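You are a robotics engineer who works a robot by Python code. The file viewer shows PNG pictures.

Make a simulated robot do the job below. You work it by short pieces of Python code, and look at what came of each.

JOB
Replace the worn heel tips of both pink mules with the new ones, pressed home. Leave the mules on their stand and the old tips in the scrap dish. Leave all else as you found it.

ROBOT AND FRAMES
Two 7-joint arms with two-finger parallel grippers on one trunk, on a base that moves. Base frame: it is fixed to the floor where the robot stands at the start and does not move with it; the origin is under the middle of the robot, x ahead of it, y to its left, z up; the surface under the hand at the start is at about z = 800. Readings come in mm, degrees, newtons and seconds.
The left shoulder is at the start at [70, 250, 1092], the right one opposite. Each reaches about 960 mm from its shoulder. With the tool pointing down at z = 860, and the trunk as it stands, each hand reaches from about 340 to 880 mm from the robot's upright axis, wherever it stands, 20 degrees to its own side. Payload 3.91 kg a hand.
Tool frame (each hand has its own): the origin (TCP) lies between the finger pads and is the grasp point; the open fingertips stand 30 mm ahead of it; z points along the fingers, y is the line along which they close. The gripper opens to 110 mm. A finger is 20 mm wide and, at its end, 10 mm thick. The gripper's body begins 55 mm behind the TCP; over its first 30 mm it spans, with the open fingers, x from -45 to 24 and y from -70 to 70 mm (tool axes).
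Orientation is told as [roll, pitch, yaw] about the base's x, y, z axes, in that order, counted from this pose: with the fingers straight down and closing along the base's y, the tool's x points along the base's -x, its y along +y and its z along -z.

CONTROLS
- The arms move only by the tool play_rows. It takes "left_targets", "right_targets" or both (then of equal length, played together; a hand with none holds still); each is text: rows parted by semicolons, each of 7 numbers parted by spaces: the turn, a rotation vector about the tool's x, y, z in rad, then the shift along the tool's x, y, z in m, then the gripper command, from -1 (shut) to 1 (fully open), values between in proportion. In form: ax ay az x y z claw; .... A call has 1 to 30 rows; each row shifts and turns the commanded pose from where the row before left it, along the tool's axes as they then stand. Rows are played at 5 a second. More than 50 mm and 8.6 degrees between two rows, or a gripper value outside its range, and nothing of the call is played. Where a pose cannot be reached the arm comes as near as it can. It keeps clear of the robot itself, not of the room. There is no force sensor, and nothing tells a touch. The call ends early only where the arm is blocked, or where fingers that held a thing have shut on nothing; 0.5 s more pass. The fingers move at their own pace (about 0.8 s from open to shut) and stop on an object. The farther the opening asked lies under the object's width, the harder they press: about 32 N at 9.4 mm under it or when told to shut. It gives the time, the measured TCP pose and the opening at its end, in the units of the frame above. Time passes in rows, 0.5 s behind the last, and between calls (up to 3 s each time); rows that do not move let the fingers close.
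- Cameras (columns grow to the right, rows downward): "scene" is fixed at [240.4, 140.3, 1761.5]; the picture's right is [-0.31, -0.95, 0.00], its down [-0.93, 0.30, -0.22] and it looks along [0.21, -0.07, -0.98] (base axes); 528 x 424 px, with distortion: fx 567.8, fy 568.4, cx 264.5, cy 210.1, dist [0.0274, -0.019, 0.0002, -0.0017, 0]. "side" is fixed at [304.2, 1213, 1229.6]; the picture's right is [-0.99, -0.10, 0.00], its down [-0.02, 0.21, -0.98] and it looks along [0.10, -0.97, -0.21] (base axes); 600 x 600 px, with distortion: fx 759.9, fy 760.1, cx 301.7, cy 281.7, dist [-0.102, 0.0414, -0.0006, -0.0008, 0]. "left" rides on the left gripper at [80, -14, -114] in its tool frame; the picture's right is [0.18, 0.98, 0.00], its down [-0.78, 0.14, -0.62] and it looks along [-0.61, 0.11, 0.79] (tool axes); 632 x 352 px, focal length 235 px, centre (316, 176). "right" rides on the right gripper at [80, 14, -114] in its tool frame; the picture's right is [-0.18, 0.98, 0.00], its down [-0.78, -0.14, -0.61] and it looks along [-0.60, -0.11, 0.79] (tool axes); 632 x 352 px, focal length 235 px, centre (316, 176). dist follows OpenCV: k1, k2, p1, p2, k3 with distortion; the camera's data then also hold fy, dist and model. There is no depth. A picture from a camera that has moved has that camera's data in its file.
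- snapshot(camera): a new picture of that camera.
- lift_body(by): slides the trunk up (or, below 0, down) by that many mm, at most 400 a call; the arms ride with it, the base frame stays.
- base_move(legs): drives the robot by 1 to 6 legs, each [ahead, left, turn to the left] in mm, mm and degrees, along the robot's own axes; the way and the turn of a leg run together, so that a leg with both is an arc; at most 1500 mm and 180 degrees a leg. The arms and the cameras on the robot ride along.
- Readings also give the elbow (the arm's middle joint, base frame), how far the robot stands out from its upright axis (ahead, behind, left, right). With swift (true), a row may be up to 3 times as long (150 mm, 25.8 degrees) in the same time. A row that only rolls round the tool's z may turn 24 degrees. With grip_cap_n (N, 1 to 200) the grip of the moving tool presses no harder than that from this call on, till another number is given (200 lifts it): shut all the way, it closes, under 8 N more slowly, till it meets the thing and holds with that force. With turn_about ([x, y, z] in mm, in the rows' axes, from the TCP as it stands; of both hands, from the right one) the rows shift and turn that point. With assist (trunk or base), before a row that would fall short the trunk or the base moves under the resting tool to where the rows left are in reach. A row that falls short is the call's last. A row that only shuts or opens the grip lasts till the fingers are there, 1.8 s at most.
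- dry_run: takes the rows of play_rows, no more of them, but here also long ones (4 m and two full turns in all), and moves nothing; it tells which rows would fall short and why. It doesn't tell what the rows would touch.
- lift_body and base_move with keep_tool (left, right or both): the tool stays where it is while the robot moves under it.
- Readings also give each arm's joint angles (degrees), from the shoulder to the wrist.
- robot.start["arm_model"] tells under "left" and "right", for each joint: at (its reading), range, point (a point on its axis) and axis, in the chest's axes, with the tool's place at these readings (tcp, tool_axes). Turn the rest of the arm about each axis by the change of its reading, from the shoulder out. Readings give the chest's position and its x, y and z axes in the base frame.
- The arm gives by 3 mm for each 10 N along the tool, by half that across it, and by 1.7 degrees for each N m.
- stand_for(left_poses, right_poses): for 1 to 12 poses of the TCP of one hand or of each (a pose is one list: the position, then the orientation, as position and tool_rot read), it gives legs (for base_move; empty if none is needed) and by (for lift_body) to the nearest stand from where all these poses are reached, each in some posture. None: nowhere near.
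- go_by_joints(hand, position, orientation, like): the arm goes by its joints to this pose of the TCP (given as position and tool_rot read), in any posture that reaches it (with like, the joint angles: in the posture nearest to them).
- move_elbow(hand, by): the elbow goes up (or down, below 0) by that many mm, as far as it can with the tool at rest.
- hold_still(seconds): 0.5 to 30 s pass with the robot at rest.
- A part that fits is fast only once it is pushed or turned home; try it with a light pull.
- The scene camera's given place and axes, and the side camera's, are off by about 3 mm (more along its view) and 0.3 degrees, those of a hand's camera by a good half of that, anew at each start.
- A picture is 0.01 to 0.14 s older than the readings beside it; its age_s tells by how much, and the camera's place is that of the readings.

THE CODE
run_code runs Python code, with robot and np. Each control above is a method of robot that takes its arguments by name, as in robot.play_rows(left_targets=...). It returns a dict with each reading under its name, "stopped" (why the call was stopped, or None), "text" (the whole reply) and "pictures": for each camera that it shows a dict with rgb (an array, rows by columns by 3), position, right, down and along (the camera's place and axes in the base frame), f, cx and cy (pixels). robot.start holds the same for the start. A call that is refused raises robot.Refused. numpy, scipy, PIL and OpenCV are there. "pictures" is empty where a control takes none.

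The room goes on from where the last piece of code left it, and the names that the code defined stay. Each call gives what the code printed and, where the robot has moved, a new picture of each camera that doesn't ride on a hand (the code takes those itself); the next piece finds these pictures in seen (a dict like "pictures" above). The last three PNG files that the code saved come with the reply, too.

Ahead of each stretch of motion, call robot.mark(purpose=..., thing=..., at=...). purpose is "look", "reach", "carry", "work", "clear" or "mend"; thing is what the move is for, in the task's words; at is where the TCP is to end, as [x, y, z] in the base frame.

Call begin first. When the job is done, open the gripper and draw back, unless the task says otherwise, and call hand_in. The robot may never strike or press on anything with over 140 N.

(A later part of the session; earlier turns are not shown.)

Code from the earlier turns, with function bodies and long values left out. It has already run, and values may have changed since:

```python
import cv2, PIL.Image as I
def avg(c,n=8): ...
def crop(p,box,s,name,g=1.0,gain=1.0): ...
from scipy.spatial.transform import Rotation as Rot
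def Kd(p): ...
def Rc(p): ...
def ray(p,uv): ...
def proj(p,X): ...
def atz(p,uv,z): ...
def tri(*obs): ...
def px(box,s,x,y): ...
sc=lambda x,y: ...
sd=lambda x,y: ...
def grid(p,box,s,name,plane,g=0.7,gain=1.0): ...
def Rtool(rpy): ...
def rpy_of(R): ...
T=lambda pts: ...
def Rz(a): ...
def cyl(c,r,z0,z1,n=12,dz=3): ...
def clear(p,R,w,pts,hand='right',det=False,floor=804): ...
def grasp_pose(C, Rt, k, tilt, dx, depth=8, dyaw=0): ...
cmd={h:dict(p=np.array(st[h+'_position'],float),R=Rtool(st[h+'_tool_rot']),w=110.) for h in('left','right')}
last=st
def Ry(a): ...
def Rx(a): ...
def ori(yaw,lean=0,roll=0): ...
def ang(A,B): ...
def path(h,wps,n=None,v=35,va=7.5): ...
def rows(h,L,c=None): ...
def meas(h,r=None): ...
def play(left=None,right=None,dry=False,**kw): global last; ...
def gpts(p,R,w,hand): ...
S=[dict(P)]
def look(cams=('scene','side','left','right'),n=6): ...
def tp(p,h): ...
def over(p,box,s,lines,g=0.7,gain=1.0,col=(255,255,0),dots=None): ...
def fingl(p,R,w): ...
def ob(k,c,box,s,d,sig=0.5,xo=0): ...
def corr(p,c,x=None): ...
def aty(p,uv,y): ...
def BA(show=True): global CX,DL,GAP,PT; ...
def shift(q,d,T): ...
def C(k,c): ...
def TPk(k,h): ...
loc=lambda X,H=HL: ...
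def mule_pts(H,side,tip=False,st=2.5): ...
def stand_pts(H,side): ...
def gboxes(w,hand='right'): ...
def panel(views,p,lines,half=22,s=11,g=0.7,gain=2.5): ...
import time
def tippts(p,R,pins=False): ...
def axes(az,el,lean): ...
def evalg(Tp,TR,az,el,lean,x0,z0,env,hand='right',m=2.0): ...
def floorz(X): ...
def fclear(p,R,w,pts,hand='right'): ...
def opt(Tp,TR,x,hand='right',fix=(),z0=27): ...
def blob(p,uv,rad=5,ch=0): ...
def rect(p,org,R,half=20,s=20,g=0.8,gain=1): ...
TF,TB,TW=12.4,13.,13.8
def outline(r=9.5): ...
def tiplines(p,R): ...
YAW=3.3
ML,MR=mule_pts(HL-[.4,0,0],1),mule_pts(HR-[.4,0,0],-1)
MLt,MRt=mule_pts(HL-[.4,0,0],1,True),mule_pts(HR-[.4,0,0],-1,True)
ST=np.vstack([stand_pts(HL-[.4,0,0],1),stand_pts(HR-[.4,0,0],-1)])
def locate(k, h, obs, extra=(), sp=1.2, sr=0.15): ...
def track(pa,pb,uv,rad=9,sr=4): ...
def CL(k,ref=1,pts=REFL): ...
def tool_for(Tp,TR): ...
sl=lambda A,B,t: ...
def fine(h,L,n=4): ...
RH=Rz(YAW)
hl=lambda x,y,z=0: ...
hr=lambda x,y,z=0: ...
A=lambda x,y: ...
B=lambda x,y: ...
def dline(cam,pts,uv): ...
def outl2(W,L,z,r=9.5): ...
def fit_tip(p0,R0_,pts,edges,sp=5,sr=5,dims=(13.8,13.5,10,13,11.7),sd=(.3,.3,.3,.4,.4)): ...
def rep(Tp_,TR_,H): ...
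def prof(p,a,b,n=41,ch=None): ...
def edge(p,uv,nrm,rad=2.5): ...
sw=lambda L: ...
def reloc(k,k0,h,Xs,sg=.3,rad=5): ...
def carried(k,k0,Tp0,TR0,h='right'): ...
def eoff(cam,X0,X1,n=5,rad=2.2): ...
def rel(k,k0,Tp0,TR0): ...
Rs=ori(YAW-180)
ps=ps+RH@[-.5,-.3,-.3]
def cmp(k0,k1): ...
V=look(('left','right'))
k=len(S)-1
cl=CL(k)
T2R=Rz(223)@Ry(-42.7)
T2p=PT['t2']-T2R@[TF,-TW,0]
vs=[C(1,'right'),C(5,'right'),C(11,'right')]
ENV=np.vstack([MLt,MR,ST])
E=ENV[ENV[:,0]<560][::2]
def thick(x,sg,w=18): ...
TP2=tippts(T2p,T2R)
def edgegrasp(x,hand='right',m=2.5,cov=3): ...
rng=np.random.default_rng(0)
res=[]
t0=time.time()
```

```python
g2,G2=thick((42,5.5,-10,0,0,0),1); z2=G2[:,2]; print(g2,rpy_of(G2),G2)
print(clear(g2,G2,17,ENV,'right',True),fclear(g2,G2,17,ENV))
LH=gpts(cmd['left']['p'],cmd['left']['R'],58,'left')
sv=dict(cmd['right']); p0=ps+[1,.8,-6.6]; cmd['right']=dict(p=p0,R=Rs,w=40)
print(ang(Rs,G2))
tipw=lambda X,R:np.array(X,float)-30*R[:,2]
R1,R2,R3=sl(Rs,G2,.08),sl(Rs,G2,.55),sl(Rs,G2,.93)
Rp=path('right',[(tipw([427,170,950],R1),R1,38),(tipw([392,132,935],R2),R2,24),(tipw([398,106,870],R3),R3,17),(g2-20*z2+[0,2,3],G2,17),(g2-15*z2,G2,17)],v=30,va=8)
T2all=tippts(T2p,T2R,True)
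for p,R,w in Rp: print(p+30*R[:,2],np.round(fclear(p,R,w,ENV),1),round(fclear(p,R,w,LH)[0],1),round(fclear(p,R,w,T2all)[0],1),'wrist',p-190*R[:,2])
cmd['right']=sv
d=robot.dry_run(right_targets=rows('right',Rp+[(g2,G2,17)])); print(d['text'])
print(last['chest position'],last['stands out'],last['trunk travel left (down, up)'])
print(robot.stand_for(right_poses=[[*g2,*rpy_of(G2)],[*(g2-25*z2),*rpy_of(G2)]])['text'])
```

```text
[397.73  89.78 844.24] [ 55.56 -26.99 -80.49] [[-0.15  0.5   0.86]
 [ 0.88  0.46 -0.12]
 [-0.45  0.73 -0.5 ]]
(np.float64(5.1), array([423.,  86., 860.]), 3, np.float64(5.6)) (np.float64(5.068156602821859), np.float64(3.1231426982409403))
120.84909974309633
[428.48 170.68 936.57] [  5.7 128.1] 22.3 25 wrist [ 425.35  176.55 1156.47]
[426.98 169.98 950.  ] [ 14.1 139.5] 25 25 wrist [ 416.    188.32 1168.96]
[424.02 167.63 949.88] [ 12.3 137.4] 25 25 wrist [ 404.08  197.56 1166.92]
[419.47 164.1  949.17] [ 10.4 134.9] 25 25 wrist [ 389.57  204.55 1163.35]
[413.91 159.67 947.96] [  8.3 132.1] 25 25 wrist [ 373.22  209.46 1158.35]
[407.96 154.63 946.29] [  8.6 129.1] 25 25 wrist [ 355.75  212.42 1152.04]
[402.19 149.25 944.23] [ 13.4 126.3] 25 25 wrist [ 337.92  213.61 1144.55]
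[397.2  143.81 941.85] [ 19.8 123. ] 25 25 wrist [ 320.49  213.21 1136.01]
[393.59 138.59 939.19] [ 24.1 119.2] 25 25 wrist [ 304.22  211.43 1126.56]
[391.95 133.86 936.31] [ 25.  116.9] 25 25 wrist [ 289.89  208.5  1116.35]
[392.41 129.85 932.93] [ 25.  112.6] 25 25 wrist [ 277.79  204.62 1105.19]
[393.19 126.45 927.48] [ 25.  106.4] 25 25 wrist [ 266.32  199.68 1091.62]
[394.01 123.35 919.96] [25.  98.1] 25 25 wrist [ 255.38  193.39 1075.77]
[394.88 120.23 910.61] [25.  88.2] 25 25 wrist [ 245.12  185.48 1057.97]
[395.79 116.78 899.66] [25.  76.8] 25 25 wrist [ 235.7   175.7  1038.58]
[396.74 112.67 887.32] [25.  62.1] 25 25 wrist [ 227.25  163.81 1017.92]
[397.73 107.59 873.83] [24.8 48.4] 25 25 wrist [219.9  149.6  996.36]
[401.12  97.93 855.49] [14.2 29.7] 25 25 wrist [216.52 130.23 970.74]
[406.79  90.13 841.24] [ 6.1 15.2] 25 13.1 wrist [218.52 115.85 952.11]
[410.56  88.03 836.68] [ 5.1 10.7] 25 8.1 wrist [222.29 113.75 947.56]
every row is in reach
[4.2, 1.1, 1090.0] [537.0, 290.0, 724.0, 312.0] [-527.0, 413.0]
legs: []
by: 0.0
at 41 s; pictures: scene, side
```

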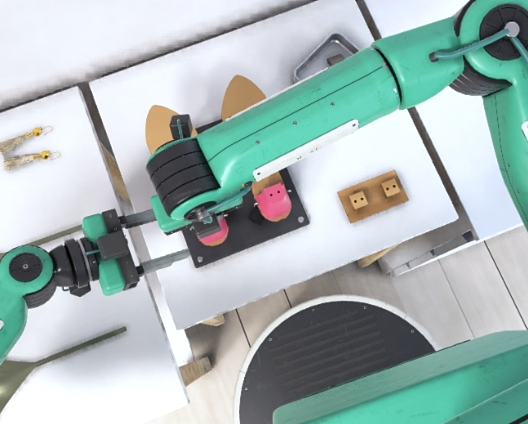

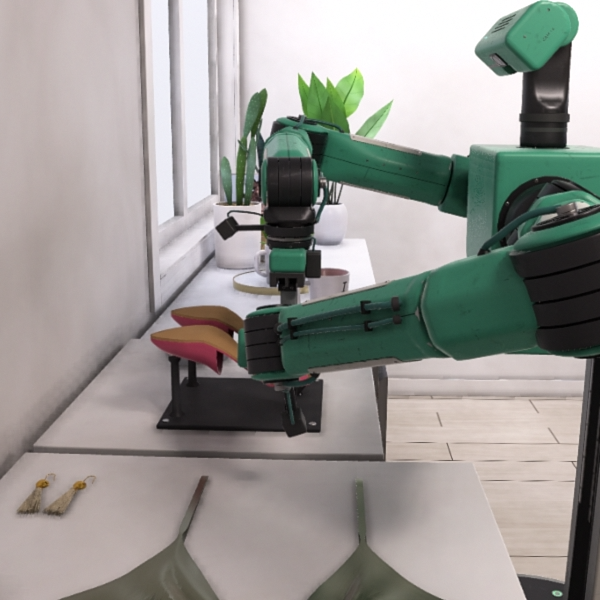

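```python
AM=robot.start['arm_model']
def fk(h,q):
    m=AM[h]; R=np.eye(3); t=np.zeros(3); pts=[];axs=[]
    for i in range(7):
        P_=R@m['point'][i]+t; a=R@m['axis'][i]; pts.append(P_); axs.append(a)
        Q=Rot.from_rotvec(a/np.linalg.norm(a)*np.radians(q[i]-m['at'][i])).as_matrix(); R=Q@R; t=Q@(t-P_)+P_
    cp=np.array(last['chest position']); return R@m['tcp']+t+cp,R@np.array(m['tool_axes']).T,np.array(pts)+cp,np.array(axs)
def simik(h,L,q=None,show=2):
    q=np.array(last[h+'_joint angles'] if q is None else q,float); rg=np.array(AM[h]['range'])
    for i,(p,R,w) in enumerate(L):
        for _ in range(15):
            x,X,pts,axs=fk(h,q); e=np.r_[(p-x)/300,Rot.from_matrix(R@X.T).as_rotvec()]; J=np.r_[np.cross(axs,x-pts).T/300,axs.T]
            q=np.clip(q+np.degrees(J.T@np.linalg.solve(J@J.T+1e-3*np.eye(6),e))*.6,rg[:,0],rg[:,1])
        if i%show==0 or i==len(L)-1: print(i,q.round(),'elbow',pts[3].round(),'err %.3f'%np.linalg.norm(e))
    return q
q2=simik('right',Rp+[(g2,G2,17)],show=4)
hp2=G2.T@(T2p-g2); hR2=G2.T@T2R
for hd in(270,290,310):
    R=Rz(hd)@hR2.T; p=hr(0,0,35)-R@hp2; print(hd,p,R[:,2],R[:,0])
    simik('right',[(g2+(p-g2)*t,sl(G2,R,t),0) for t in np.linspace(0,1,12)],q2,20)
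    Rl_=ori(hd); pl2=hr(0,0,35+32); c=cmd['left']; print(' left',ang(c['R'],Rl_))
    ql=simik('left',[(c['p']+(pl2-c['p'])*t,sl(c['R'],Rl_,t),0) for t in np.linspace(0,1,12)],None,20)
    simik('left',[(pl2,sl(Rl_,ori(YAW),t),0) for t in np.linspace(0,1,12)],ql,20)
```

```text
0 [104.  -6. -94.  93. -76.  86.  92.] elbow [ 454. -191. 1188.] err 0.000
4 [109. -12. -96.  94. -79.  95.  75.] elbow [ 437. -151. 1219.] err 0.000
8 [113. -16. -99. 102. -84.  99.  62.] elbow [ 419. -122. 1240.] err 0.000
12 [ 117.  -20. -105.  109.  -94.  100.   49.] elbow [ 403.  -97. 1253.] err 0.000
16 [ 116.  -23. -115.  117. -110.   99.   39.] elbow [ 399.  -77. 1240.] err 0.037
20 [ 109.  -23. -124.  119. -123.   99.   34.] elbow [ 417.  -81. 1199.] err 0.000
270 [411.26  25.81 964.6 ] [ 0.67  0.74 -0.  ] [-0.74  0.67  0.  ]
0 [ 109.  -23. -124.  119. -123.   99.   34.] elbow [ 417.  -81. 1199.] err 0.000
11 [ 139.  -23. -147.  144. -164.  106.  101.] elbow [ 321.  -84. 1355.] err 0.535
 left 70.06782736772917
0 [-59.  99.  39. 125. 164. -41. -97.] elbow [ 145.  643. 1118.] err 0.000
11 [-54. 147.  66. 121. 116. -69.  -7.] elbow [ 353.  453. 1290.] err 0.185
0 [-59. 147.  72. 120. 113. -74.  -5.] elbow [ 369.  452. 1266.] err 0.147
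11 [-66. 147.  80. 120. 109. -81.  91.] elbow [ 388.  452. 1230.] err 0.113
290 [424.42  20.15 964.6 ] [ 0.37  0.93 -0.  ] [-0.93  0.37  0.  ]
0 [ 109.  -23. -124.  119. -123.   99.   34.] elbow [ 417.  -81. 1199.] err 0.000
11 [ 141.  -23. -147.  144. -164.  115.  127.] elbow [ 310.  -84. 1365.] err 1.047
 left 71.71652507046292
0 [-59.  99.  39. 125. 164. -41. -97.] elbow [ 145.  643. 1118.] err 0.000
11 [-54. 147.  66. 121. 116. -69.  13.] elbow [ 352.  453. 1291.] err 0.185
0 [-59. 147.  72. 120. 113. -74.  15.] elbow [ 369.  452. 1266.] err 0.147
11 [-66. 147.  80. 120. 109. -81.  91.] elbow [ 388.  452. 1230.] err 0.113
310 [438.72  19.33 964.6 ] [ 0.03  1.   -0.  ] [-1.    0.03  0.  ]
0 [ 109.  -23. -124.  119. -123.   99.   34.] elbow [ 417.  -81. 1199.] err 0.000
11 [  75.   47.  -95.  125. -159.  -11.  -39.] elbow [ 348. -528. 1013.] err 0.000
 left 77.93568115886063
0 [-59.  99.  39. 125. 164. -41. -97.] elbow [ 145.  643. 1118.] err 0.000
11 [-54. 147.  66. 121. 116. -69.  33.] elbow [ 353.  453. 1290.] err 0.185
0 [-59. 147.  72. 120. 113. -74.  35.] elbow [ 369.  452. 1266.] err 0.147
11 [-66. 147.  80. 120. 109. -81.  91.] elbow [ 388.  452. 1230.] err 0.113
at 41 s; pictures: none, as the robot has not moved
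```

```python
for hd in(270,290,310):
    R=Rz(hd)@hR2.T; p=hr(0,0,35)-R@hp2; Rl_=ori(hd); pl2=hr(0,0,35+32)+Rz(hd)@[-4,0,0]; c=cmd['left']
    Rr_=[Rp[1],Rp[8],Rp[16],Rp[-1],(g2,G2,17),(g2-25*z2+[0,10,0],G2,10),(tipw([380,85,900],sl(G2,R,.35)),sl(G2,R,.35),10),(p,R,10),(p,R,10),(p-40*R[:,2],R,20),(p-40*R[:,2],R,20),(p-40*R[:,2],R,20)]
    Ll_=[(c['p'],c['R'],58)]*6+[(np.array([425,200,1000.]),sl(c['R'],Rl_,.4),50),(pl2+[0,0,20],Rl_,40),(pl2,Rl_,27),(pl2,Rl_,27),(hr(-4,0,50),ori(YAW),27),(hr(-4,0,18),ori(YAW),27)]
    print(hd,robot.dry_run(right_targets=rows('right',Rr_),left_targets=rows('left',Ll_))['text'])
```

```text
270 left hand would fall short: row 8, 9, 10, 11, 12 (row 8: joint 1, 2 at its end (1 is at the shoulder); short by 12.0 mm and 4.0 degrees; the last pose is in reach with the trunk moved by 250.0 mm; with assist the robot looks for a place from which the rows are in reach)
right hand would fall short: row 7, 8, 9, 10, 11, 12 (row 7: the arm would meet the robot's body; short by 20.0 mm and 6.0 degrees; the last pose is in reach with the trunk moved by 50.0 mm; with assist the robot looks for a place from which the rows are in reach)
290 left hand would fall short: row 8, 9, 10, 11, 12 (row 8: joint 1, 2 at its end (1 is at the shoulder); short by 11.0 mm and 4.0 degrees; the last pose is in reach with the trunk moved by 250.0 mm; with assist the robot looks for a place from which the rows are in reach)
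right hand would fall short: row 8, 9, 10, 11, 12 (row 8: joint 4, 5 at its end (1 is at the shoulder); short by 78.0 mm and 39.0 degrees; another posture of the arm reaches the last pose; with assist the robot looks for a place from which the rows are in reach)
310 left hand would fall short: row 8, 9, 10, 11, 12 (row 8: joint 1, 2 at its end (1 is at the shoulder); short by 12.0 mm and 4.0 degrees; the last pose is in reach with the trunk moved by 250.0 mm; with assist the robot looks for a place from which the rows are in reach)
right hand would fall short: row 8, 9, 10, 11, 12 (row 8: joint 4, 5 at its end (1 is at the shoulder); short by 98.0 mm and 55.0 degrees; another posture of the arm reaches the last pose; with assist the robot looks for a place from which the rows are in reach)
at 41 s; pictures: scene, side
```

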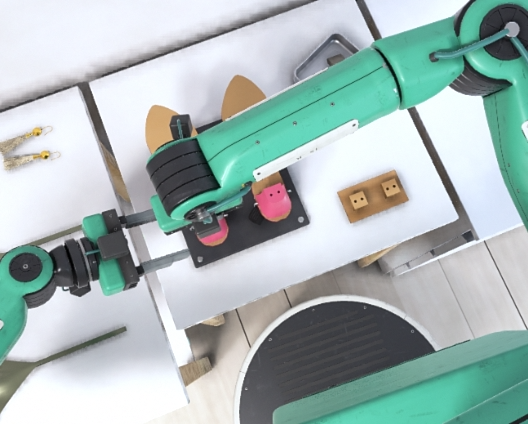

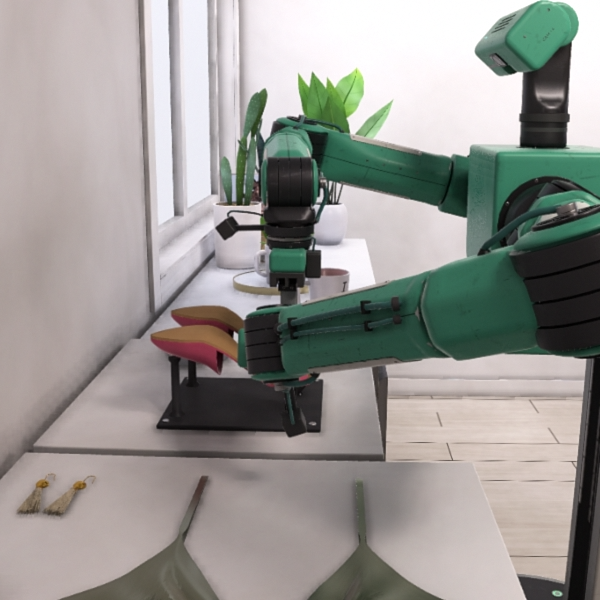

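```python
c=cmd['left']
def plan_left(hd,sg=1):
    g,G=thick((42,5.5,-10,0,0,0),sg); z=G[:,2]; hp_=G.T@(T2p-g); hR_=G.T@T2R
    R=Rz(hd)@hR_.T; p=hr(0,0,35)-R@hp_
    Ra_,Rb_=sl(c['R'],G,.25),sl(c['R'],G,.8)
    return [(tipw([350,212,915],Ra_),Ra_,30),(tipw([380,110,875],Rb_),Rb_,17),(g-15*z,G,17),(g,G,17),(g-25*z+[0,10,0],G,10),(tipw([385,105,900],sl(G,R,.4)),sl(G,R,.4),10),(p,R,10)]
L=plan_left(183)
for n in(4,7): print(n,robot.dry_run(left_targets=rows('left',L[:n]))['text'])
ps_=lambda L:[[*p,*rpy_of(R)] for p,R,w in L]
print(robot.stand_for(left_poses=ps_(L),right_poses=ps_([(hr(4,0,67),ori(183),0),(hr(-4,0,20),ori(YAW),0)]))['text'])
for off in([0,0,0],[0,0,200],[0,0,300],[-150,0,0],[-200,0,0],[-150,-80,0],[-150,0,100]):
    off=np.array(off,float); print('robot moved by',off)
    sv=dict(cmd['left']); F=fine('left',[(p-off,R,w) for p,R,w in [(c['p'],c['R'],58)]+L],5)
    q=simik('left',F[:25],show=100); q=simik('left',F[25:],q,show=100)
```

```text
4 left hand would fall short: row 1, 2, 3, 4 (row 1: joint 4 at its end (1 is at the shoulder); short by 9.0 mm and 2.0 degrees; the last pose is in reach with the trunk moved by 50.0 mm; with assist the robot looks for a place from which the rows are in reach)
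7 left hand would fall short: row 1, 2, 3, 4, 5, 6, 7 (row 1: joint 4 at its end (1 is at the shoulder); short by 9.0 mm and 2.0 degrees; the last pose is in reach with the trunk moved by 100.0 mm; with assist the robot looks for a place from which the rows are in reach)
legs: []
by: 200.0
robot moved by [0. 0. 0.]
0 [-59.  99.  39. 125. 164. -41. -97.] elbow [ 145.  643. 1118.] err 0.000
24 [ -66.  147.   43.  144.   12. -108.   81.] elbow [ 389.  456. 1218.] err 0.858
0 [ -66.  147.   43.  144.   12. -108.   81.] elbow [ 389.  457. 1218.] err 0.863
14 [-66. 147.  30. 144. -41. -86.  38.] elbow [ 389.  460. 1215.] err 0.321
robot moved by [  0.   0. 200.]
0 [ -66.  101.   41.  123.  164.  -39. -106.] elbow [ 161.  640. 1115.] err 0.083
24 [-66. 147.  30. 143. 164. 115. -94.] elbow [ 389.  460. 1215.] err 1.485
0 [-66. 147.  29. 143. 164. 115. -94.] elbow [ 389.  460. 1215.] err 1.469
14 [ -66.  147.   19.  139.  115.  111. -148.] elbow [ 388.  463. 1213.] err 1.172
robot moved by [  0.   0. 300.]
0 [ -66.  103.   40.  121.  164.  -38. -111.] elbow [ 170.  637. 1119.] err 0.175
24 [-30.  -7. -15. 105. -28. -19. -42.] elbow [-112.  197.  738.] err 0.000
0 [-31.  -6. -15. 106. -28. -19. -42.] elbow [-116.  200.  740.] err 0.000
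14 [-23.  21. -26. 112. -34.  11. -49.] elbow [-60. 389. 738.] err 0.000
robot moved by [-150.    0.    0.]
0 [-66. 103.  47. 120. 164. -42. -98.] elbow [ 171.  637. 1121.] err 0.048
24 [ -66.  147.   49.  136.  164.   85. -116.] elbow [ 389.  455. 1220.] err 0.926
0 [ -66.  147.   49.  137.  164.   85. -116.] elbow [ 389.  455. 1220.] err 0.911
14 [ -63.  147.   33.  131.  141.   64. -128.] elbow [ 383.  459. 1230.] err 0.000
robot moved by [-200.    0.    0.]
0 [-66. 104.  48. 119. 164. -42. -99.] elbow [ 179.  634. 1125.] err 0.083
24 [ -66.  147.   49.  128.  164.   77. -118.] elbow [ 389.  455. 1220.] err 0.929
0 [ -66.  147.   49.  129.  164.   78. -118.] elbow [ 389.  455. 1220.] err 0.912
14 [ -65.  147.   36.  123.  140.   57. -124.] elbow [ 386.  459. 1222.] err 0.000
robot moved by [-150.  -80.    0.]
0 [-64. 101.  45. 119. 164. -44. -98.] elbow [ 161.  640. 1119.] err 0.038
24 [-66. 147.  34. 132.   6. -69.  73.] elbow [ 389.  459. 1216.] err 0.088
0 [-66. 147.  33. 132.   6. -69.  73.] elbow [ 389.  459. 1216.] err 0.065
14 [-55. 141.  19. 131. -52. -62.  64.] elbow [ 338.  496. 1259.] err 0.000
robot moved by [-150.    0.  100.]
0 [ -66.  104.   45.  119.  164.  -41. -102.] elbow [ 178.  635. 1124.] err 0.117
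24 [ -66.  147.   40.  130.  164.   88. -107.] elbow [ 389.  457. 1217.] err 1.075
0 [ -66.  147.   40.  131.  164.   88. -107.] elbow [ 389.  457. 1217.] err 1.057
14 [ -66.  147.   28.  125.  133.   75. -125.] elbow [ 388.  460. 1214.] err 0.417
at 41 s; pictures: scene, side
```

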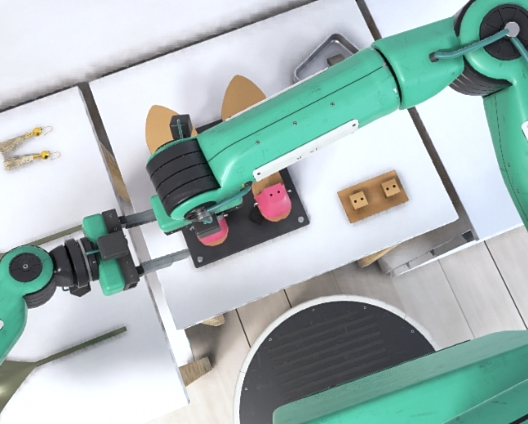

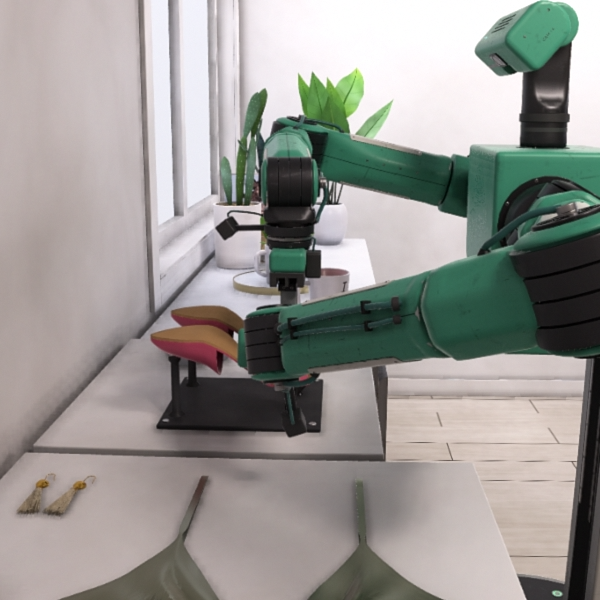

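```python
def boxpts(c,R,h,st=6):
    g=np.stack(np.meshgrid(*[np.linspace(-1,1,max(2,int(2*x/st)+1)) for x in h]),-1).reshape(-1,3); g=g[np.abs(g).max(1)>.999]; return (g*h)@R.T+c
hc_=(PT['h1']+PT['h2'])/2
HOLD=np.vstack([boxpts(PT[n]-[0,0,8],RH,[12,12,8]) for n in('h1','h2')]+[boxpts([hc_[0],hc_[1],805],RH,[28,54,3])])
DISH=boxpts([641,-122,814],Rz(-61.7),[61,49,13])
print('mug',tri((C(0,'right'),px((0,0),2,88,128)),(C(0,'side'),(328,272)))))
MUG=np.array(cyl(tri((C(0,'right'),px((0,0),2,88,128)),(C(0,'side'),(328,272)))[0],48,802,925,24,6))
ENV2=np.vstack([ENV,HOLD,DISH,MUG]); E2=np.vstack([ENV[::3],HOLD,DISH,MUG])
def side_grasp(Tp,TR,camside,lam=0,xc=1.,zf=2.):
    R=TR@ori(0 if camside=='round' else 180,-lam if camside=='round' else lam)
    return Tp+TR@[xc,0,zf+10*np.sin(np.radians(abs(lam)))]-30*R[:,2],R
def planS(xy,h,cs,lam):
    TR=Rz(h-223)@T2R; Tp=np.array([*xy,T2p[2]-6]); R=TR@hR2.T; p=Tp-R@hp2
    q,Q=side_grasp(Tp,TR,cs,lam); f,F=side_grasp(hr(0,0,20),RH,cs,lam)
    Rm=sl(G2,R,.4)
    L=[Rp[1],Rp[8],Rp[16],(g2,G2,17),(g2-20*z2+[0,15,5],G2,10),(tipw([410,112,900],G2),G2,10),(tipw([440,100,975],G2),G2,10),(p+[0,10,130],R,10),(p,R,10),(p-20*R[:,2]+[0,0,10],R,20),(q-30*Q[:,2],Q,36),(q,Q,27),(q+[0,0,110],sl(Q,F,.4),27),(f+[0,0,10],F,27),(f-[0,0,30],F,27)]
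    return L,(fclear(p,R,17,E2),fclear(q,Q,38,E2)),(ang(G2,R),ang(R,Q),ang(Q,F))
for xy,h in[((540,-40),223),((535,-60),245),((525,-70),265),((500,-70),285),((350,20),300),((350,40),330)]:
    for cs in('round','breast'):
        for lam in(0,):
            L,cc,an=planS(xy,h,cs,lam)
            try: t=robot.dry_run(right_targets=rows('right',L))['text'][:170]
            except robot.Refused as e: t=str(e)
            print(xy,h,cs,lam,np.round(cc,0).tolist(),np.round(an),t)
```

```text
Traceback (most recent call last):
  File "code56", line 7
    print('mug',tri((C(0,'right'),px((0,0),2,88,128)),(C(0,'side'),(328,272)))))
                                                                               ^
SyntaxError: unmatched ')'
at 41 s; pictures: none, as the robot has not moved
```

```python
def boxpts(c,R,h,st=6):
    g=np.stack(np.meshgrid(*[np.linspace(-1,1,max(2,int(2*x/st)+1)) for x in h]),-1).reshape(-1,3); g=g[np.abs(g).max(1)>.999]; return (g*h)@R.T+c
hc_=(PT['h1']+PT['h2'])/2
HOLD=np.vstack([boxpts(PT[n]-[0,0,8],RH,[12,12,8]) for n in('h1','h2')]+[boxpts([hc_[0],hc_[1],805],RH,[28,54,3])])
DISH=boxpts([641,-122,814],Rz(-61.7),[61,49,13])
mg=tri((C(0,'right'),px((0,0),2,88,128)),(C(0,'side'),(328,272))); print(mg)
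MUG=np.array(cyl(mg[0],48,802,mg[0][2],24,6))
ENV2=np.vstack([ENV,HOLD,DISH,MUG]); E2=np.vstack([ENV[::3],HOLD,DISH,MUG])
def side_grasp(Tp,TR,camside,lam=0,xc=1.,zf=2.):
    R=TR@ori(0 if camside=='round' else 180,-lam if camside=='round' else lam)
    return Tp+TR@[xc,0,zf+10*np.sin(np.radians(abs(lam)))]-30*R[:,2],R
def planS(xy,h,cs,lam):
    TR=Rz(h-223)@T2R; Tp=np.array([*xy,T2p[2]-6]); R=TR@hR2.T; p=Tp-R@hp2
    q,Q=side_grasp(Tp,TR,cs,lam); f,F=side_grasp(hr(0,0,20),RH,cs,lam)
    L=[Rp[1],Rp[8],Rp[16],(g2,G2,17),(g2-20*z2+[0,15,5],G2,10),(tipw([410,112,900],G2),G2,10),(tipw([440,100,975],G2),G2,10),(p+[0,10,130],R,10),(p,R,10),(p-20*R[:,2]+[0,0,10],R,20),(q-30*Q[:,2],Q,36),(q,Q,27),(q+[0,0,110],sl(Q,F,.4),27),(f+[0,0,10],F,27),(f-[0,0,30],F,27)]
    return L,(fclear(p,R,17,E2),fclear(q,Q,38,E2)),(ang(G2,R),ang(R,Q),ang(Q,F))
for xy,h in[((540,-40),223),((535,-60),245),((525,-70),265),((500,-70),285),((350,20),300),((350,40),330)]:
    for cs in('round','breast'):
        for lam in(0,):
            L,cc,an=planS(xy,h,cs,lam)
            try: t=robot.dry_run(right_targets=rows('right',L))['text'][:170]
            except robot.Refused as e: t=str(e)
            print(xy,h,cs,lam,np.round(cc,0).tolist(),np.round(an),t)
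```

```text
(array([ 414.7, -454.3,  896.6]), [array([1.4, 1.4]), array([ 0.8, -0. ])])
(540, -40) 223 round 0 [[-13.0, 2.0], [-30.0, 5.0]] [  0. 100. 143.] every row is in reach
(540, -40) 223 breast 0 [[-13.0, 2.0], [-30.0, 5.0]] [  0. 147. 143.] right hand would fall short: row 13, 14, 15 (row 13: joint 6, 7 at its end (1 is at the shoulder); short by 77.0 mm and 41.0 degrees; another posture of the arm reaches t
(535, -60) 245 round 0 [[-0.0, 2.0], [-29.0, 5.0]] [ 22. 100. 123.] right hand would fall short: row 9, 10 (row 9: joint 3, 5 at its end (1 is at the shoulder); short by 33.0 mm and 1.0 degrees; another posture of the arm reaches the last
(535, -60) 245 breast 0 [[-0.0, 2.0], [-29.0, 5.0]] [ 22. 147. 123.] right hand would fall short: row 9, 10, 11, 13, 14, 15 (row 9: joint 3, 5 at its end (1 is at the shoulder); short by 33.0 mm and 1.0 degrees; another posture of the arm 
(525, -70) 265 round 0 [[1.0, 2.0], [-27.0, 5.0]] [ 42. 100. 105.] right hand would fall short: row 11 (row 11: joint 5 at its end (1 is at the shoulder); short by 77.0 mm and 92.0 degrees; another posture of the arm reaches the last pos
(525, -70) 265 breast 0 [[1.0, 2.0], [-27.0, 5.0]] [ 42. 147. 105.] right hand would fall short: row 11, 12, 13, 14, 15 (row 11: joint 6, 7 at its end (1 is at the shoulder); short by 8.0 mm and 15.0 degrees; another posture of the arm re
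(500, -70) 285 round 0 [[12.0, 2.0], [-15.0, 5.0]] [ 62. 100.  88.] every row is in reach
(500, -70) 285 breast 0 [[12.0, 2.0], [-15.0, 5.0]] [ 62. 147.  88.] right hand would fall short: row 11, 12, 13, 14, 15 (row 11: joint 7 at its end (1 is at the shoulder); short by 18.0 mm and 31.0 degrees; another posture of the arm reac
(350, 20) 300 round 0 [[18.0, 2.0], [25.0, 5.0]] [ 77. 100.  75.] right hand would fall short: row 8, 9, 10, 11 (row 8: joint 4 at its end (1 is at the shoulder); short by 68.0 mm and 40.0 degrees; another posture of the arm reaches the
(350, 20) 300 breast 0 [[18.0, 2.0], [25.0, 5.0]] [ 77. 147.  75.] right hand would fall short: row 8, 9, 10, 11, 12, 13, 14, 15 (row 8: joint 4 at its end (1 is at the shoulder); short by 68.0 mm and 40.0 degrees; another posture of the
(350, 40) 330 round 0 [[-9.0, 2.0], [25.0, 5.0]] [107. 100.  54.] right hand would fall short: row 8 (row 8: joint 4 at its end (1 is at the shoulder); short by 49.0 mm and 49.0 degrees; another posture of the arm reaches the last pose;
(350, 40) 330 breast 0 [[-9.0, 2.0], [25.0, 5.0]] [107. 147.  54.] right hand would fall short: row 8, 11, 12, 13, 14, 15 (row 8: joint 4 at its end (1 is at the shoulder); short by 49.0 mm and 49.0 degrees; another posture of the arm re
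at 41 s; pictures: scene, side
```

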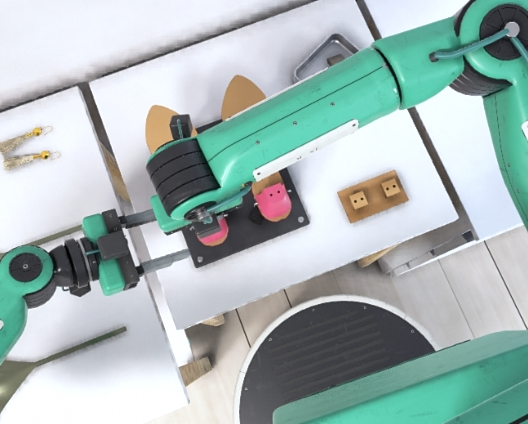

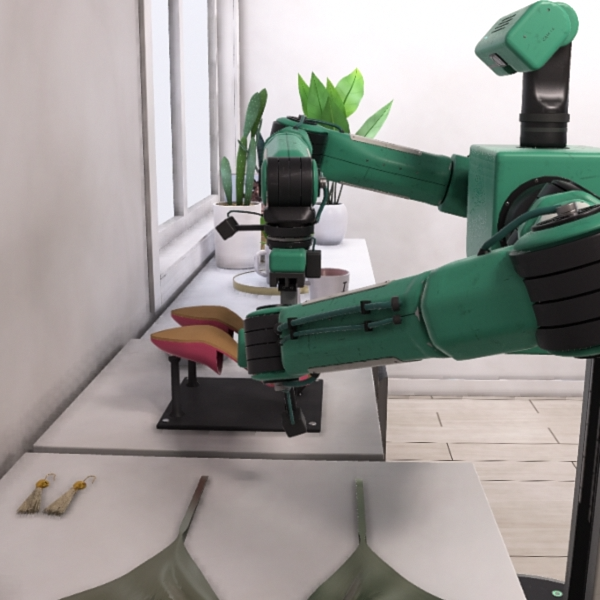

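```python
for uv in[(177,330),(457,217),(88,82)]: print(atz(C(0,'scene'),uv,801.5))
def planN(xy,h,cs='round',lam=0,onplate=False):
    TR=Rz(h-223)@T2R; Tp=np.array([*xy,T2p[2]-(0 if onplate else 6)]); R=TR@hR2.T; p=Tp-R@hp2
    q,Q=side_grasp(Tp,TR,cs,lam); f,F=side_grasp(hr(0,0,20),RH,cs,lam)
    Rm=sl(G2,R,.35); pm=np.array([395,108,838])-Rm@hp2; Rn=sl(R,Q,.5)
    L=[Rp[1],Rp[8],Rp[16],(g2,G2,17),(g2-10*z2+[0,10,5],G2,10),(pm,Rm,10),(p+[0,0,15],R,10),(p,R,10),(p-15*R[:,2]+[0,0,5],R,20),(tipw(Tp+[0,0,45],Rn),Rn,30),(q-20*Q[:,2],Q,36),(q,Q,27),(q+[0,0,110],sl(Q,F,.6),27),(f+[0,0,10],F,27),(f-[0,0,30],F,27)]
    return L,(fclear(p,R,17,E2),fclear(q,Q,38,E2),fclear(q,Q,38,LH)),(ang(G2,R),ang(R,Q),ang(Q,F))
for xy in[(355,80),(355,110),(355,140)]:
    for h in(260,280,300,320):
        L,cc,an=planN(xy,h)
        try: t=robot.dry_run(right_targets=rows('right',L))['text'][:170]
        except robot.Refused as e: t=str(e)
        print(xy,h,np.round(cc,0).tolist(),np.round(an),t)
```

```text
[291.31 275.59 801.5 ]
[ 323.91 -238.02  801.5 ]
[765.46 305.28 801.5 ]
(355, 80) 260 [[25.0, 2.0], [-15.0, 5.0], [-16.0, 5.0]] [ 37. 100. 109.] right hand would fall short: row 7, 8, 9, 10, 11, 12 (row 7: the arm would meet the robot's body; short by 31.0 mm and 14.0 degrees; another posture of the arm reaches th
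(355, 80) 280 [[25.0, 2.0], [-6.0, 5.0], [-9.0, 5.0]] [ 57. 100.  92.] right hand would fall short: row 7, 8, 9, 10 (row 7: joint 5 at its end (1 is at the shoulder); short by 18.0 mm and 12.0 degrees; another posture of the arm reaches the 
(355, 80) 300 [[25.0, 2.0], [14.0, 5.0], [23.0, 5.0]] [ 77. 100.  75.] right hand would fall short: row 7, 8, 9, 10 (row 7: the arm would meet the robot's body; short by 32.0 mm and 32.0 degrees; another posture of the arm reaches the last p
(355, 80) 320 [[8.0, 2.0], [25.0, 5.0], [25.0, 5.0]] [ 97. 100.  60.] right hand would fall short: row 7, 8, 9, 10 (row 7: the arm would meet the robot's body; short by 38.0 mm and 51.0 degrees; another posture of the arm reaches the last p
(355, 110) 260 [[25.0, 2.0], [-18.0, -1.0], [-32.0, -1.0]] [ 37. 100. 109.] right hand would fall short: row 7, 8, 9, 10, 11, 12, 13 (row 7: the arm would meet the robot's body; short by 22.0 mm and 14.0 degrees; another posture of the arm reache
(355, 110) 280 [[25.0, 2.0], [-4.0, 5.0], [-26.0, 5.0]] [ 57. 100.  92.] right hand would fall short: row 7, 8, 9, 12 (row 7: joint 5 at its end (1 is at the shoulder); short by 10.0 mm and 10.0 degrees; another posture of the arm reaches the 
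(355, 110) 300 [[25.0, 2.0], [16.0, 5.0], [4.0, 5.0]] [ 77. 100.  75.] right hand would fall short: row 7, 8, 9, 10 (row 7: the arm would meet the robot's body; short by 17.0 mm and 31.0 degrees; another posture of the arm reaches the last p
(355, 110) 320 [[8.0, 2.0], [25.0, 5.0], [25.0, 5.0]] [ 97. 100.  60.] right hand would fall short: row 7, 8, 9, 10 (row 7: joint 5 at its end (1 is at the shoulder); short by 17.0 mm and 51.0 degrees; another posture of the arm reaches the 
(355, 140) 260 [[25.0, 2.0], [-11.0, -1.0], [-41.0, -1.0]] [ 37. 100. 109.] right hand would fall short: row 7, 8, 9, 10, 11, 12, 13 (row 7: the arm would meet the robot's body; short by 24.0 mm and 14.0 degrees; another posture of the arm reache
(355, 140) 280 [[25.0, 2.0], [6.0, -1.0], [-30.0, -1.0]] [ 57. 100.  92.] right hand would fall short: row 7, 8, 9, 11, 12, 13 (row 7: joint 5 at its end (1 is at the shoulder); short by 8.0 mm and 8.0 degrees; another posture of the arm reache
(355, 140) 300 [[25.0, 2.0], [24.0, 5.0], [-1.0, 5.0]] [ 77. 100.  75.] right hand would fall short: row 7, 8, 9, 10, 11, 12 (row 7: joint 5 at its end (1 is at the shoulder); short by 17.0 mm and 30.0 degrees; another posture of the arm reac
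(355, 140) 320 [[1.0, 2.0], [25.0, 5.0], [21.0, 5.0]] [ 97. 100.  60.] right hand would fall short: row 7, 8, 9, 10, 11, 12 (row 7: joint 5 at its end (1 is at the shoulder); short by 19.0 mm and 50.0 degrees; another posture of the arm reac
at 41 s; pictures: scene, side
```

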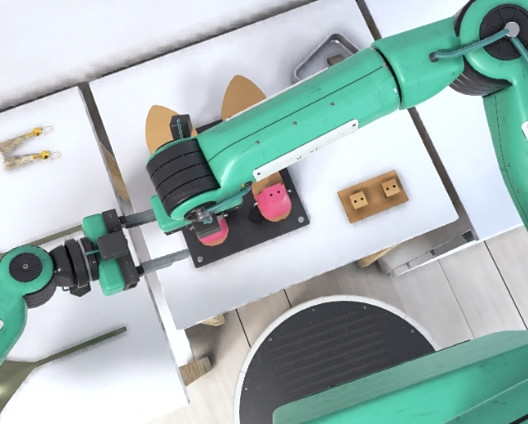

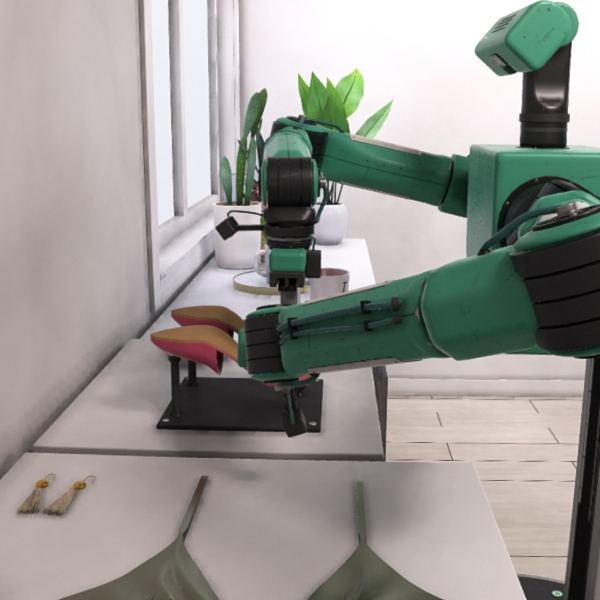

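```python
c=cmd['left']
def dry(**kw):
    try: return robot.dry_run(**{h+'_targets':rows(h,L) for h,L in kw.items()})['text'][:330]
    except robot.Refused as e: return str(e)
for gam in(0,20):
    TR=Rz(gam)@T2R; Tp=np.array([440,120,985.]); R=TR@hR2.T; p=Tp-R@hp2
    print('right',dry(right=[Rp[1],Rp[8],Rp[16],(g2,G2,17),(g2-10*z2+[0,10,5],G2,10),(tipw([410,112,900],G2),G2,10),(p,R,10),(p-30*R[:,2],R,20)]))
    for cs in('round','breast'):
        q,Q=side_grasp(Tp,TR,cs,0,-4); f,F=side_grasp(hr(0,0,20),RH,cs,0,-4)
        print(gam,cs,round(ang(c['R'],Q)),round(ang(Q,F)),dry(left=[(q-20*Q[:,2],Q,36),(q,Q,27),(f+[0,60,10],F,27),(f,F,27),(f-[0,0,30],F,27)]))
good=[]
for x in range(470,601,20):
    for y in range(-200,-39,20):
        for h in range(180,345,20):
            TR=Rz(h-223)@T2R; Tp=np.array([x,y,T2p[2]-6]); R=TR@hR2.T; p=Tp-R@hp2
            if fclear(p,R,17,E2[::2])[0]<8: continue
            for lam in(0,20):
                q,Q=side_grasp(Tp,TR,'round',lam)
                if fclear(q,Q,38,E2[::2])[0]>8: good.append((x,y,h,lam)); break
print(len(good)); print([g for g in good if g[3]==0]); print([g for g in good if g[3]])
```

```text
right every row is in reach
0 round 57 143 left hand would fall short: row 3, 4, 5 (row 3: the arm would meet the other arm; short by 39.0 mm and 143.0 degrees; the last pose is in reach with the trunk moved by 250.0 mm; with assist the robot looks for a place from which the rows are in reach)
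0 breast 153 143 left hand would fall short: row 1, 2, 3, 4, 5 (row 1: the arm would meet the other arm; short by 61.0 mm and 65.0 degrees; the last pose is in reach with the trunk moved by 250.0 mm; with assist the robot looks for a place from which the rows are in reach)
right every row is in reach
20 round 41 125 left hand would fall short: row 1, 2, 3, 4, 5 (row 1: the arm would meet the other arm; short by 21.0 mm and 6.0 degrees; the last pose is in reach with the trunk moved by 250.0 mm; with assist the robot looks for a place from which the rows are in reach)
20 breast 163 125 left hand would fall short: row 1, 2, 3, 4, 5 (row 1: the arm would meet the other arm; short by 51.0 mm and 63.0 degrees; the last pose is in reach with the trunk moved by 250.0 mm; with assist the robot looks for a place from which the rows are in reach)
151
[(470, -200, 200, 0), (470, -200, 220, 0), (470, -200, 240, 0), (470, -200, 260, 0), (470, -200, 280, 0), (470, -200, 340, 0), (470, -180, 220, 0), (470, -180, 240, 0), (470, -180, 260, 0), (470, -180, 280, 0), (470, -180, 340, 0), (470, -160, 240, 0), (470, -160, 260, 0), (470, -160, 340, 0), (470, -140, 320, 0), (470, -140, 340, 0), (470, -120, 320, 0), (470, -120, 340, 0), (470, -100, 320, 0), (470, -100, 340, 0), (470, -80, 340, 0), (490, -200, 220, 0), (490, -200, 240, 0), (490, -200, 260, 0), (490, -200, 280, 0), (490, -200, 340, 0), (490, -180, 220, 0), (490, -180, 240, 0), (490, -180, 260, 0), (490, -180, 280, 0), (490, -180, 320, 0), (490, -180, 340, 0), (490, -160, 240, 0), (490, -160, 260, 0), (490, -160, 320, 0), (490, -160, 340, 0), (490, -140, 320, 0), (490, -140, 340, 0), (490, -120, 320, 0), (490, -120, 340, 0), (490, -100, 320, 0), (490, -100, 340, 0), (490, -80, 340, 0), (510, -200, 220, 0), (510, -200, 240, 0), (510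, -200, 260, 0), (510, -200, 280, 0), (510, -200, 320, 0), (510, -200, 340, 0), (510, -180, 220, 0), (510, -180, 240, 0), (510, -180, 260, 0), (510, -180, 280, 0), (510, -180, 320, 0), (510, -180, 340, 0), (510, -160, 260, 0), (510, -160, 280, 0), (510, -160, 320, 0), (510, -160, 340, 0), (510, -140, 320, 0), (510, -140, 340, 0), (510, -120, 320, 0), (510, -120, 340, 0), (510, -100, 320, 0), (510, -100, 340, 0), (530, -200, 220, 0), (530, -200, 240, 0), (530, -200, 260, 0), (530, -200, 280, 0), (530, -200, 320, 0), (530, -200, 340, 0), (530, -180, 220, 0), (530, -180, 240, 0), (530, -180, 260, 0), (530, -180, 280, 0), (530, -180, 320, 0), (530, -180, 340, 0), (530, -160, 300, 0), (530, -160, 320, 0), (530, -160, 340, 0), (530, -140, 320, 0), (530, -140, 340, 0), (530, -120, 320, 0), (550, -200, 180, 0), (550, -200, 220, 0), (550, -200, 240, 0), (550, -200, 260, 0), (550, -200, 280, 0), (550, -200, 320, 0), (550, -200, 340, 0), (550, -180, 180, 0), (550, -180, 220, 0), (550, -180, 240, 0), (550, -180, 260, 0), (550, -180, 280, 0), (550, -180, 320, 0), (550, -180, 340, 0), (550, -160, 320, 0), (550, -160, 340, 0), (550, -140, 320, 0), (550, -140, 340, 0), (570, -200, 180, 0), (570, -200, 200, 0), (570, -200, 220, 0), (570, -200, 280, 0), (570, -200, 320, 0), (570, -200, 340, 0), (570, -180, 320, 0), (570, -180, 340, 0)]
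[(470, -160, 280, 20), (470, -160, 300, 20), (470, -140, 260, 20), (470, -140, 280, 20), (470, -140, 300, 20), (470, -120, 280, 20), (470, -120, 300, 20), (470, -80, 320, 20), (470, -60, 320, 20), (470, -60, 340, 20), (490, -160, 280, 20), (490, -140, 240, 20), (490, -140, 280, 20), (490, -140, 300, 20), (490, -120, 300, 20), (490, -80, 320, 20), (490, -60, 340, 20), (510, -160, 240, 20), (510, -140, 280, 20), (510, -140, 300, 20), (510, -120, 300, 20), (510, -80, 320, 20), (530, -160, 240, 20), (530, -160, 260, 20), (530, -160, 280, 20), (530, -140, 240, 20), (530, -140, 300, 20), (530, -120, 300, 20), (530, -100, 300, 20), (530, -100, 320, 20), (550, -160, 240, 20), (550, -160, 260, 20), (550, -160, 280, 20), (550, -140, 300, 20), (570, -200, 240, 20), (570, -200, 260, 20), (570, -180, 200, 20), (570, -180, 220, 20), (570, -180, 240, 20), (570, -160, 200, 20), (590, -200, 200, 20), (590, -200, 220, 20)]
at 41 s; pictures: scene, side
```

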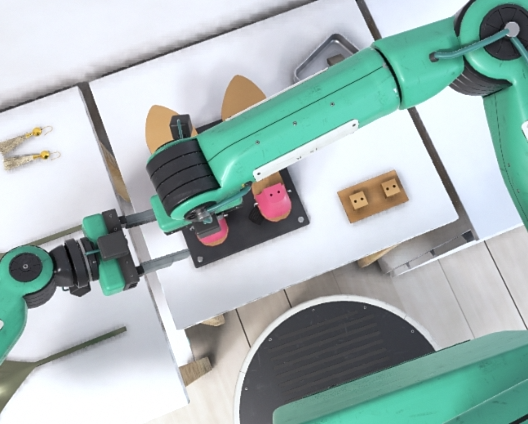

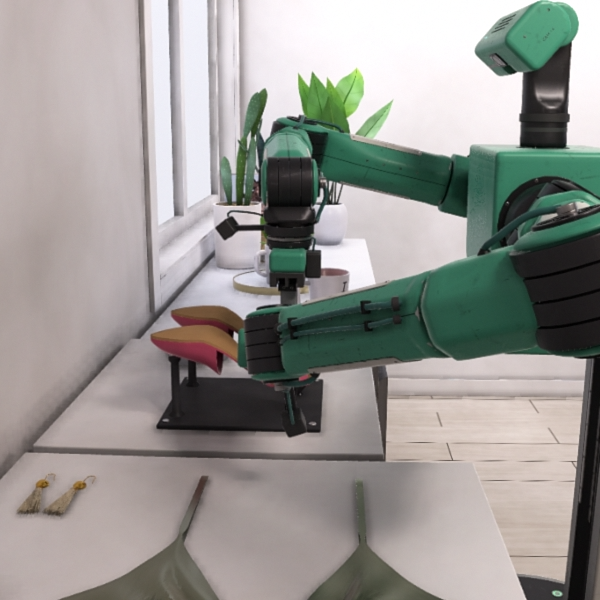

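```python
def planS(xy,h,cs='round',lam=0):
    TR=Rz(h-223)@T2R; Tp=np.array([*xy,T2p[2]-6]); R=TR@hR2.T; p=Tp-R@hp2
    q,Q=side_grasp(Tp,TR,cs,lam); f,F=side_grasp(hr(0,0,20),RH,cs,lam); Rn=sl(R,Q,.5); Rm=sl(G2,R,.3)
    L=[Rp[1],Rp[8],Rp[16],(g2,G2,17),(g2-10*z2+[0,10,5],G2,10),(tipw([410,112,900],G2),G2,10),(tipw([450,100,975],Rm),Rm,10),(p+[0,10,110],R,10),(p,R,10),(p-15*R[:,2]+[0,0,5],R,20),(tipw(Tp+[0,0,45],Rn),Rn,30),(q-20*Q[:,2],Q,36),(q,Q,27),(q+[0,0,110],sl(Q,F,.5),27),(f+[0,0,10],F,27),(f-[0,0,30],F,27)]
    return L,(fclear(p,R,17,E2),fclear(q,Q,38,E2)),(ang(G2,R),ang(R,Q),ang(Q,F))
for xy,h,lam in[((500,-110),320,0),((525,-125),320,0),((500,-110),335,0),((530,-160),300,0),((520,-165),275,0),((540,-185),225,0),((540,-185),250,0),((530,-110),300,20),((510,-85),320,20),((560,-195),185,0)]:
    L,cc,an=planS(xy,h,'round',lam); print(xy,h,lam,np.round(cc,0).tolist(),np.round(an),dry(right=L)[:170])
for gam,Tp in[(0,[440,120,985.]),(20,[440,140,985.]),(0,[460,150,1000.])]:
    TR=Rz(gam)@T2R; Tp=np.array(Tp); R=TR@hR2.T; p=Tp-R@hp2
    q,Q=side_grasp(Tp,TR,'round',0,-4); f,F=side_grasp(hr(0,0,20),RH,'round',0,-4); aw=(np.array([450,-150,1050.]),sl(R,ori(-60),.7),20)
    print(gam,Tp,dry(right=[Rp[1],Rp[8],Rp[16],(g2,G2,17),(g2-10*z2+[0,10,5],G2,10),(tipw([410,112,900],G2),G2,10),(p,R,10),(p,R,10),(p-30*R[:,2],R,20),aw,aw,aw,aw],left=[(c['p'],c['R'],58)]*6+[(q-30*Q[:,2],Q,36),(q,Q,27),(q,Q,27),(q,Q,27),(f+[0,60,10],F,27),(f,F,27),(f-[0,0,30],F,27)]))
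```

```text
(500, -110) 320 0 [[25.0, 2.0], [23.0, 5.0]] [ 97. 100.  60.] right hand would fall short: row 8, 9, 10, 11 (row 8: joint 3, 5 at its end (1 is at the shoulder); short by 16.0 mm and 4.0 degrees; another posture of the arm reaches t
(525, -125) 320 0 [[25.0, 2.0], [21.0, 5.0]] [ 97. 100.  60.] right hand would fall short: row 8, 9, 10, 11 (row 8: joint 3, 5 at its end (1 is at the shoulder); short by 23.0 mm and 6.0 degrees; another posture of the arm reaches t
(500, -110) 335 0 [[25.0, 2.0], [25.0, 5.0]] [112. 100.  51.] right hand would fall short: row 8, 9, 10, 11, 12 (row 8: joint 3, 5 at its end (1 is at the shoulder); short by 29.0 mm and 10.0 degrees; another posture of the arm reac
(530, -160) 300 0 [[3.0, 2.0], [13.0, 5.0]] [ 77. 100.  75.] right hand would fall short: row 8, 9 (row 8: joint 3, 5 at its end (1 is at the shoulder); short by 32.0 mm and 6.0 degrees; another posture of the arm reaches the last 
(520, -165) 275 0 [[25.0, 2.0], [8.0, 5.0]] [ 52. 100.  96.] right hand would fall short: row 8 (row 8: joint 4 at its end (1 is at the shoulder); short by 120.0 mm and 15.0 degrees; another posture of the arm reaches the last pose
(540, -185) 225 0 [[18.0, 2.0], [12.0, 5.0]] [  2. 100. 141.] every row is in reach
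(540, -185) 250 0 [[25.0, 2.0], [19.0, 5.0]] [ 27. 100. 118.] right hand would fall short: row 11, 12, 13, 14 (row 11: joint 5 at its end (1 is at the shoulder); short by 46.0 mm and 47.0 degrees; another posture of the arm reaches 
(530, -110) 300 20 [[25.0, 2.0], [13.0, 10.0]] [77. 93. 75.] every row is in reach
(510, -85) 320 20 [[25.0, 2.0], [14.0, 10.0]] [97. 93. 60.] right hand would fall short: row 11, 12 (row 11: joint 3, 5 at its end (1 is at the shoulder); short by 30.0 mm and 31.0 degrees; another posture of the arm reaches the l
(560, -195) 185 0 [[19.0, 2.0], [14.0, 5.0]] [ 38. 100. 178.] every row is in reach
0 [440. 120. 985.] left hand would fall short: row 12, 13 (row 12: joint 1, 2 at its end (1 is at the shoulder); short by 29.0 mm and 0.0 degrees; the last pose is in reach with the trunk moved by 250.0 mm; with assist the robot looks for a place from which the rows are in reach)
20 [440. 140. 985.] left hand would fall short: row 12, 13 (row 12: joint 1, 2 at its end (1 is at the shoulder); short by 30.0 mm and 0.0 degrees; the last pose is in reach with the trunk moved by 250.0 mm; with assist the robot looks for a place from which the rows are in reach)
0 [ 460.  150. 1000.] left hand would fall short: row 12, 13 (row 12: joint 1, 2 at its end (1 is at the shoulder); short by 31.0 mm and 0.0 degrees; the last pose is in reach with the trunk moved by 250.0 mm; with assist the robot looks for a place from which the rows are in reach)
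at 41 s; pictures: scene, side
```

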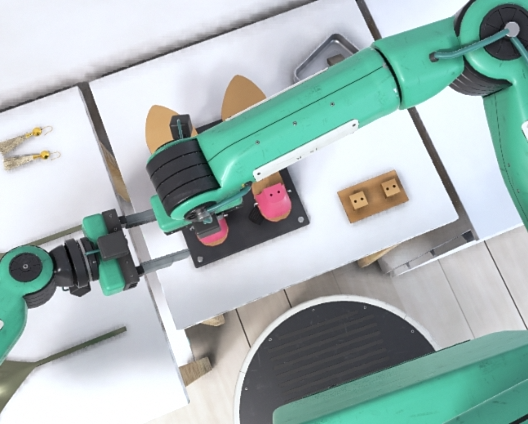

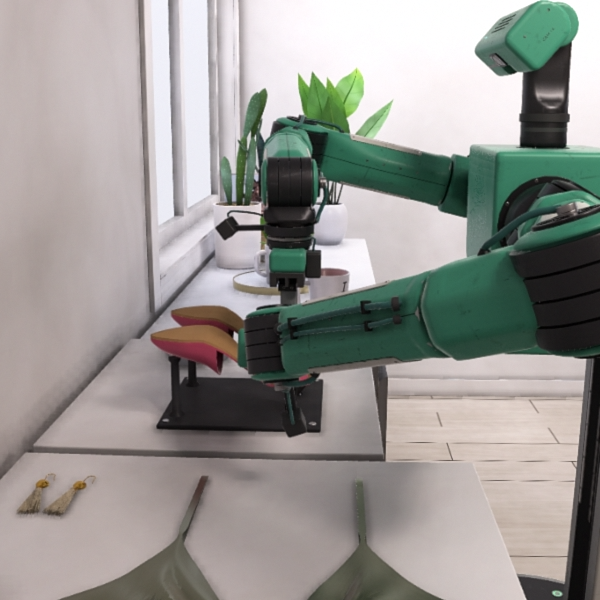

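```python
robot.mark(purpose='clear',thing='new heel tip on the left mule',at=(p0+[0,0,20]).tolist())
r=play(right=[(p0,Rs,0),(p0,Rs,40)])
robot.mark(purpose='reach',thing='second new heel tip',at=g2.tolist())
L=Rp[:-3]+[((Rp[-4][0]+2*Rp[-3][0])/3,sl(Rp[-4][1],Rp[-3][1],.8),17),(g2-25*z2+[0,4,7],G2,17),(g2-18*z2+[0,1,1.5],G2,17),(g2-15*z2,G2,17)]
print(np.array([(fclear(p,R,w,ENV)[0],fclear(p,R,w,T2all)[0]) for p,R,w in fine('right',L,2)]).min(0))
r=play(right=L)
V=look(); k=len(S)-1; cl=CL(k)
I.fromarray(over(C(k,'right'),(160,20,480,240),4,tiplines(T2p,T2R),0.6,1.2)).save('a.png')
I.fromarray(over(cl,(240,0,400,190),5,fingl(cmd['right']['p'],G2,18),0.6)).save('b.png')
```

```text
t 42.1 rows 2 stopped: None
  left [421.1 240.4 925.5] [0.1, -70.0, -86.7] w 58.0 err [-1.2 -0.3 -1. ] [ 0.  -0.   0.1] elbow [142.8, 642.9, 1120.0] q [-58.9, 99.1, 38.9, 125.2, 163.2, -40.4, -96.7]
  right [428.3 171.7 958. ] [0.3, -0.2, -176.7] w 39.7 err [-0.7  1.1  0.5] [-0.3  0.2  0. ] elbow [455.6, -196.9, 1183.0] q [103.4, -4.6, -93.9, 94.2, -76.9, 84.3, 94.4]
[4.85 8.12]
t 46.7 rows 21 stopped: None
  left [421.  240.4 925.4] [0.1, -70.0, -86.7] w 58.0 err [-1.3 -0.3 -1.1] [ 0.  -0.   0.1] elbow [142.8, 642.9, 1120.0] q [-58.9, 99.2, 38.9, 125.2, 163.2, -40.4, -96.7]
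  right [385.   90.  851.3] [55.4, -27.2, -80.2] w 16.8 err [ 0.1 -1.5 -0.5] [-0.2  0.1  0.2] elbow [422.2, -87.0, 1185.8] q [106.6, -21.6, -121.2, 120.7, -124.0, 103.8, 32.9]
look 20
left shift [-1.11 -0.32]
at 47 s; pictures: scene, side, a.png, b.png
```

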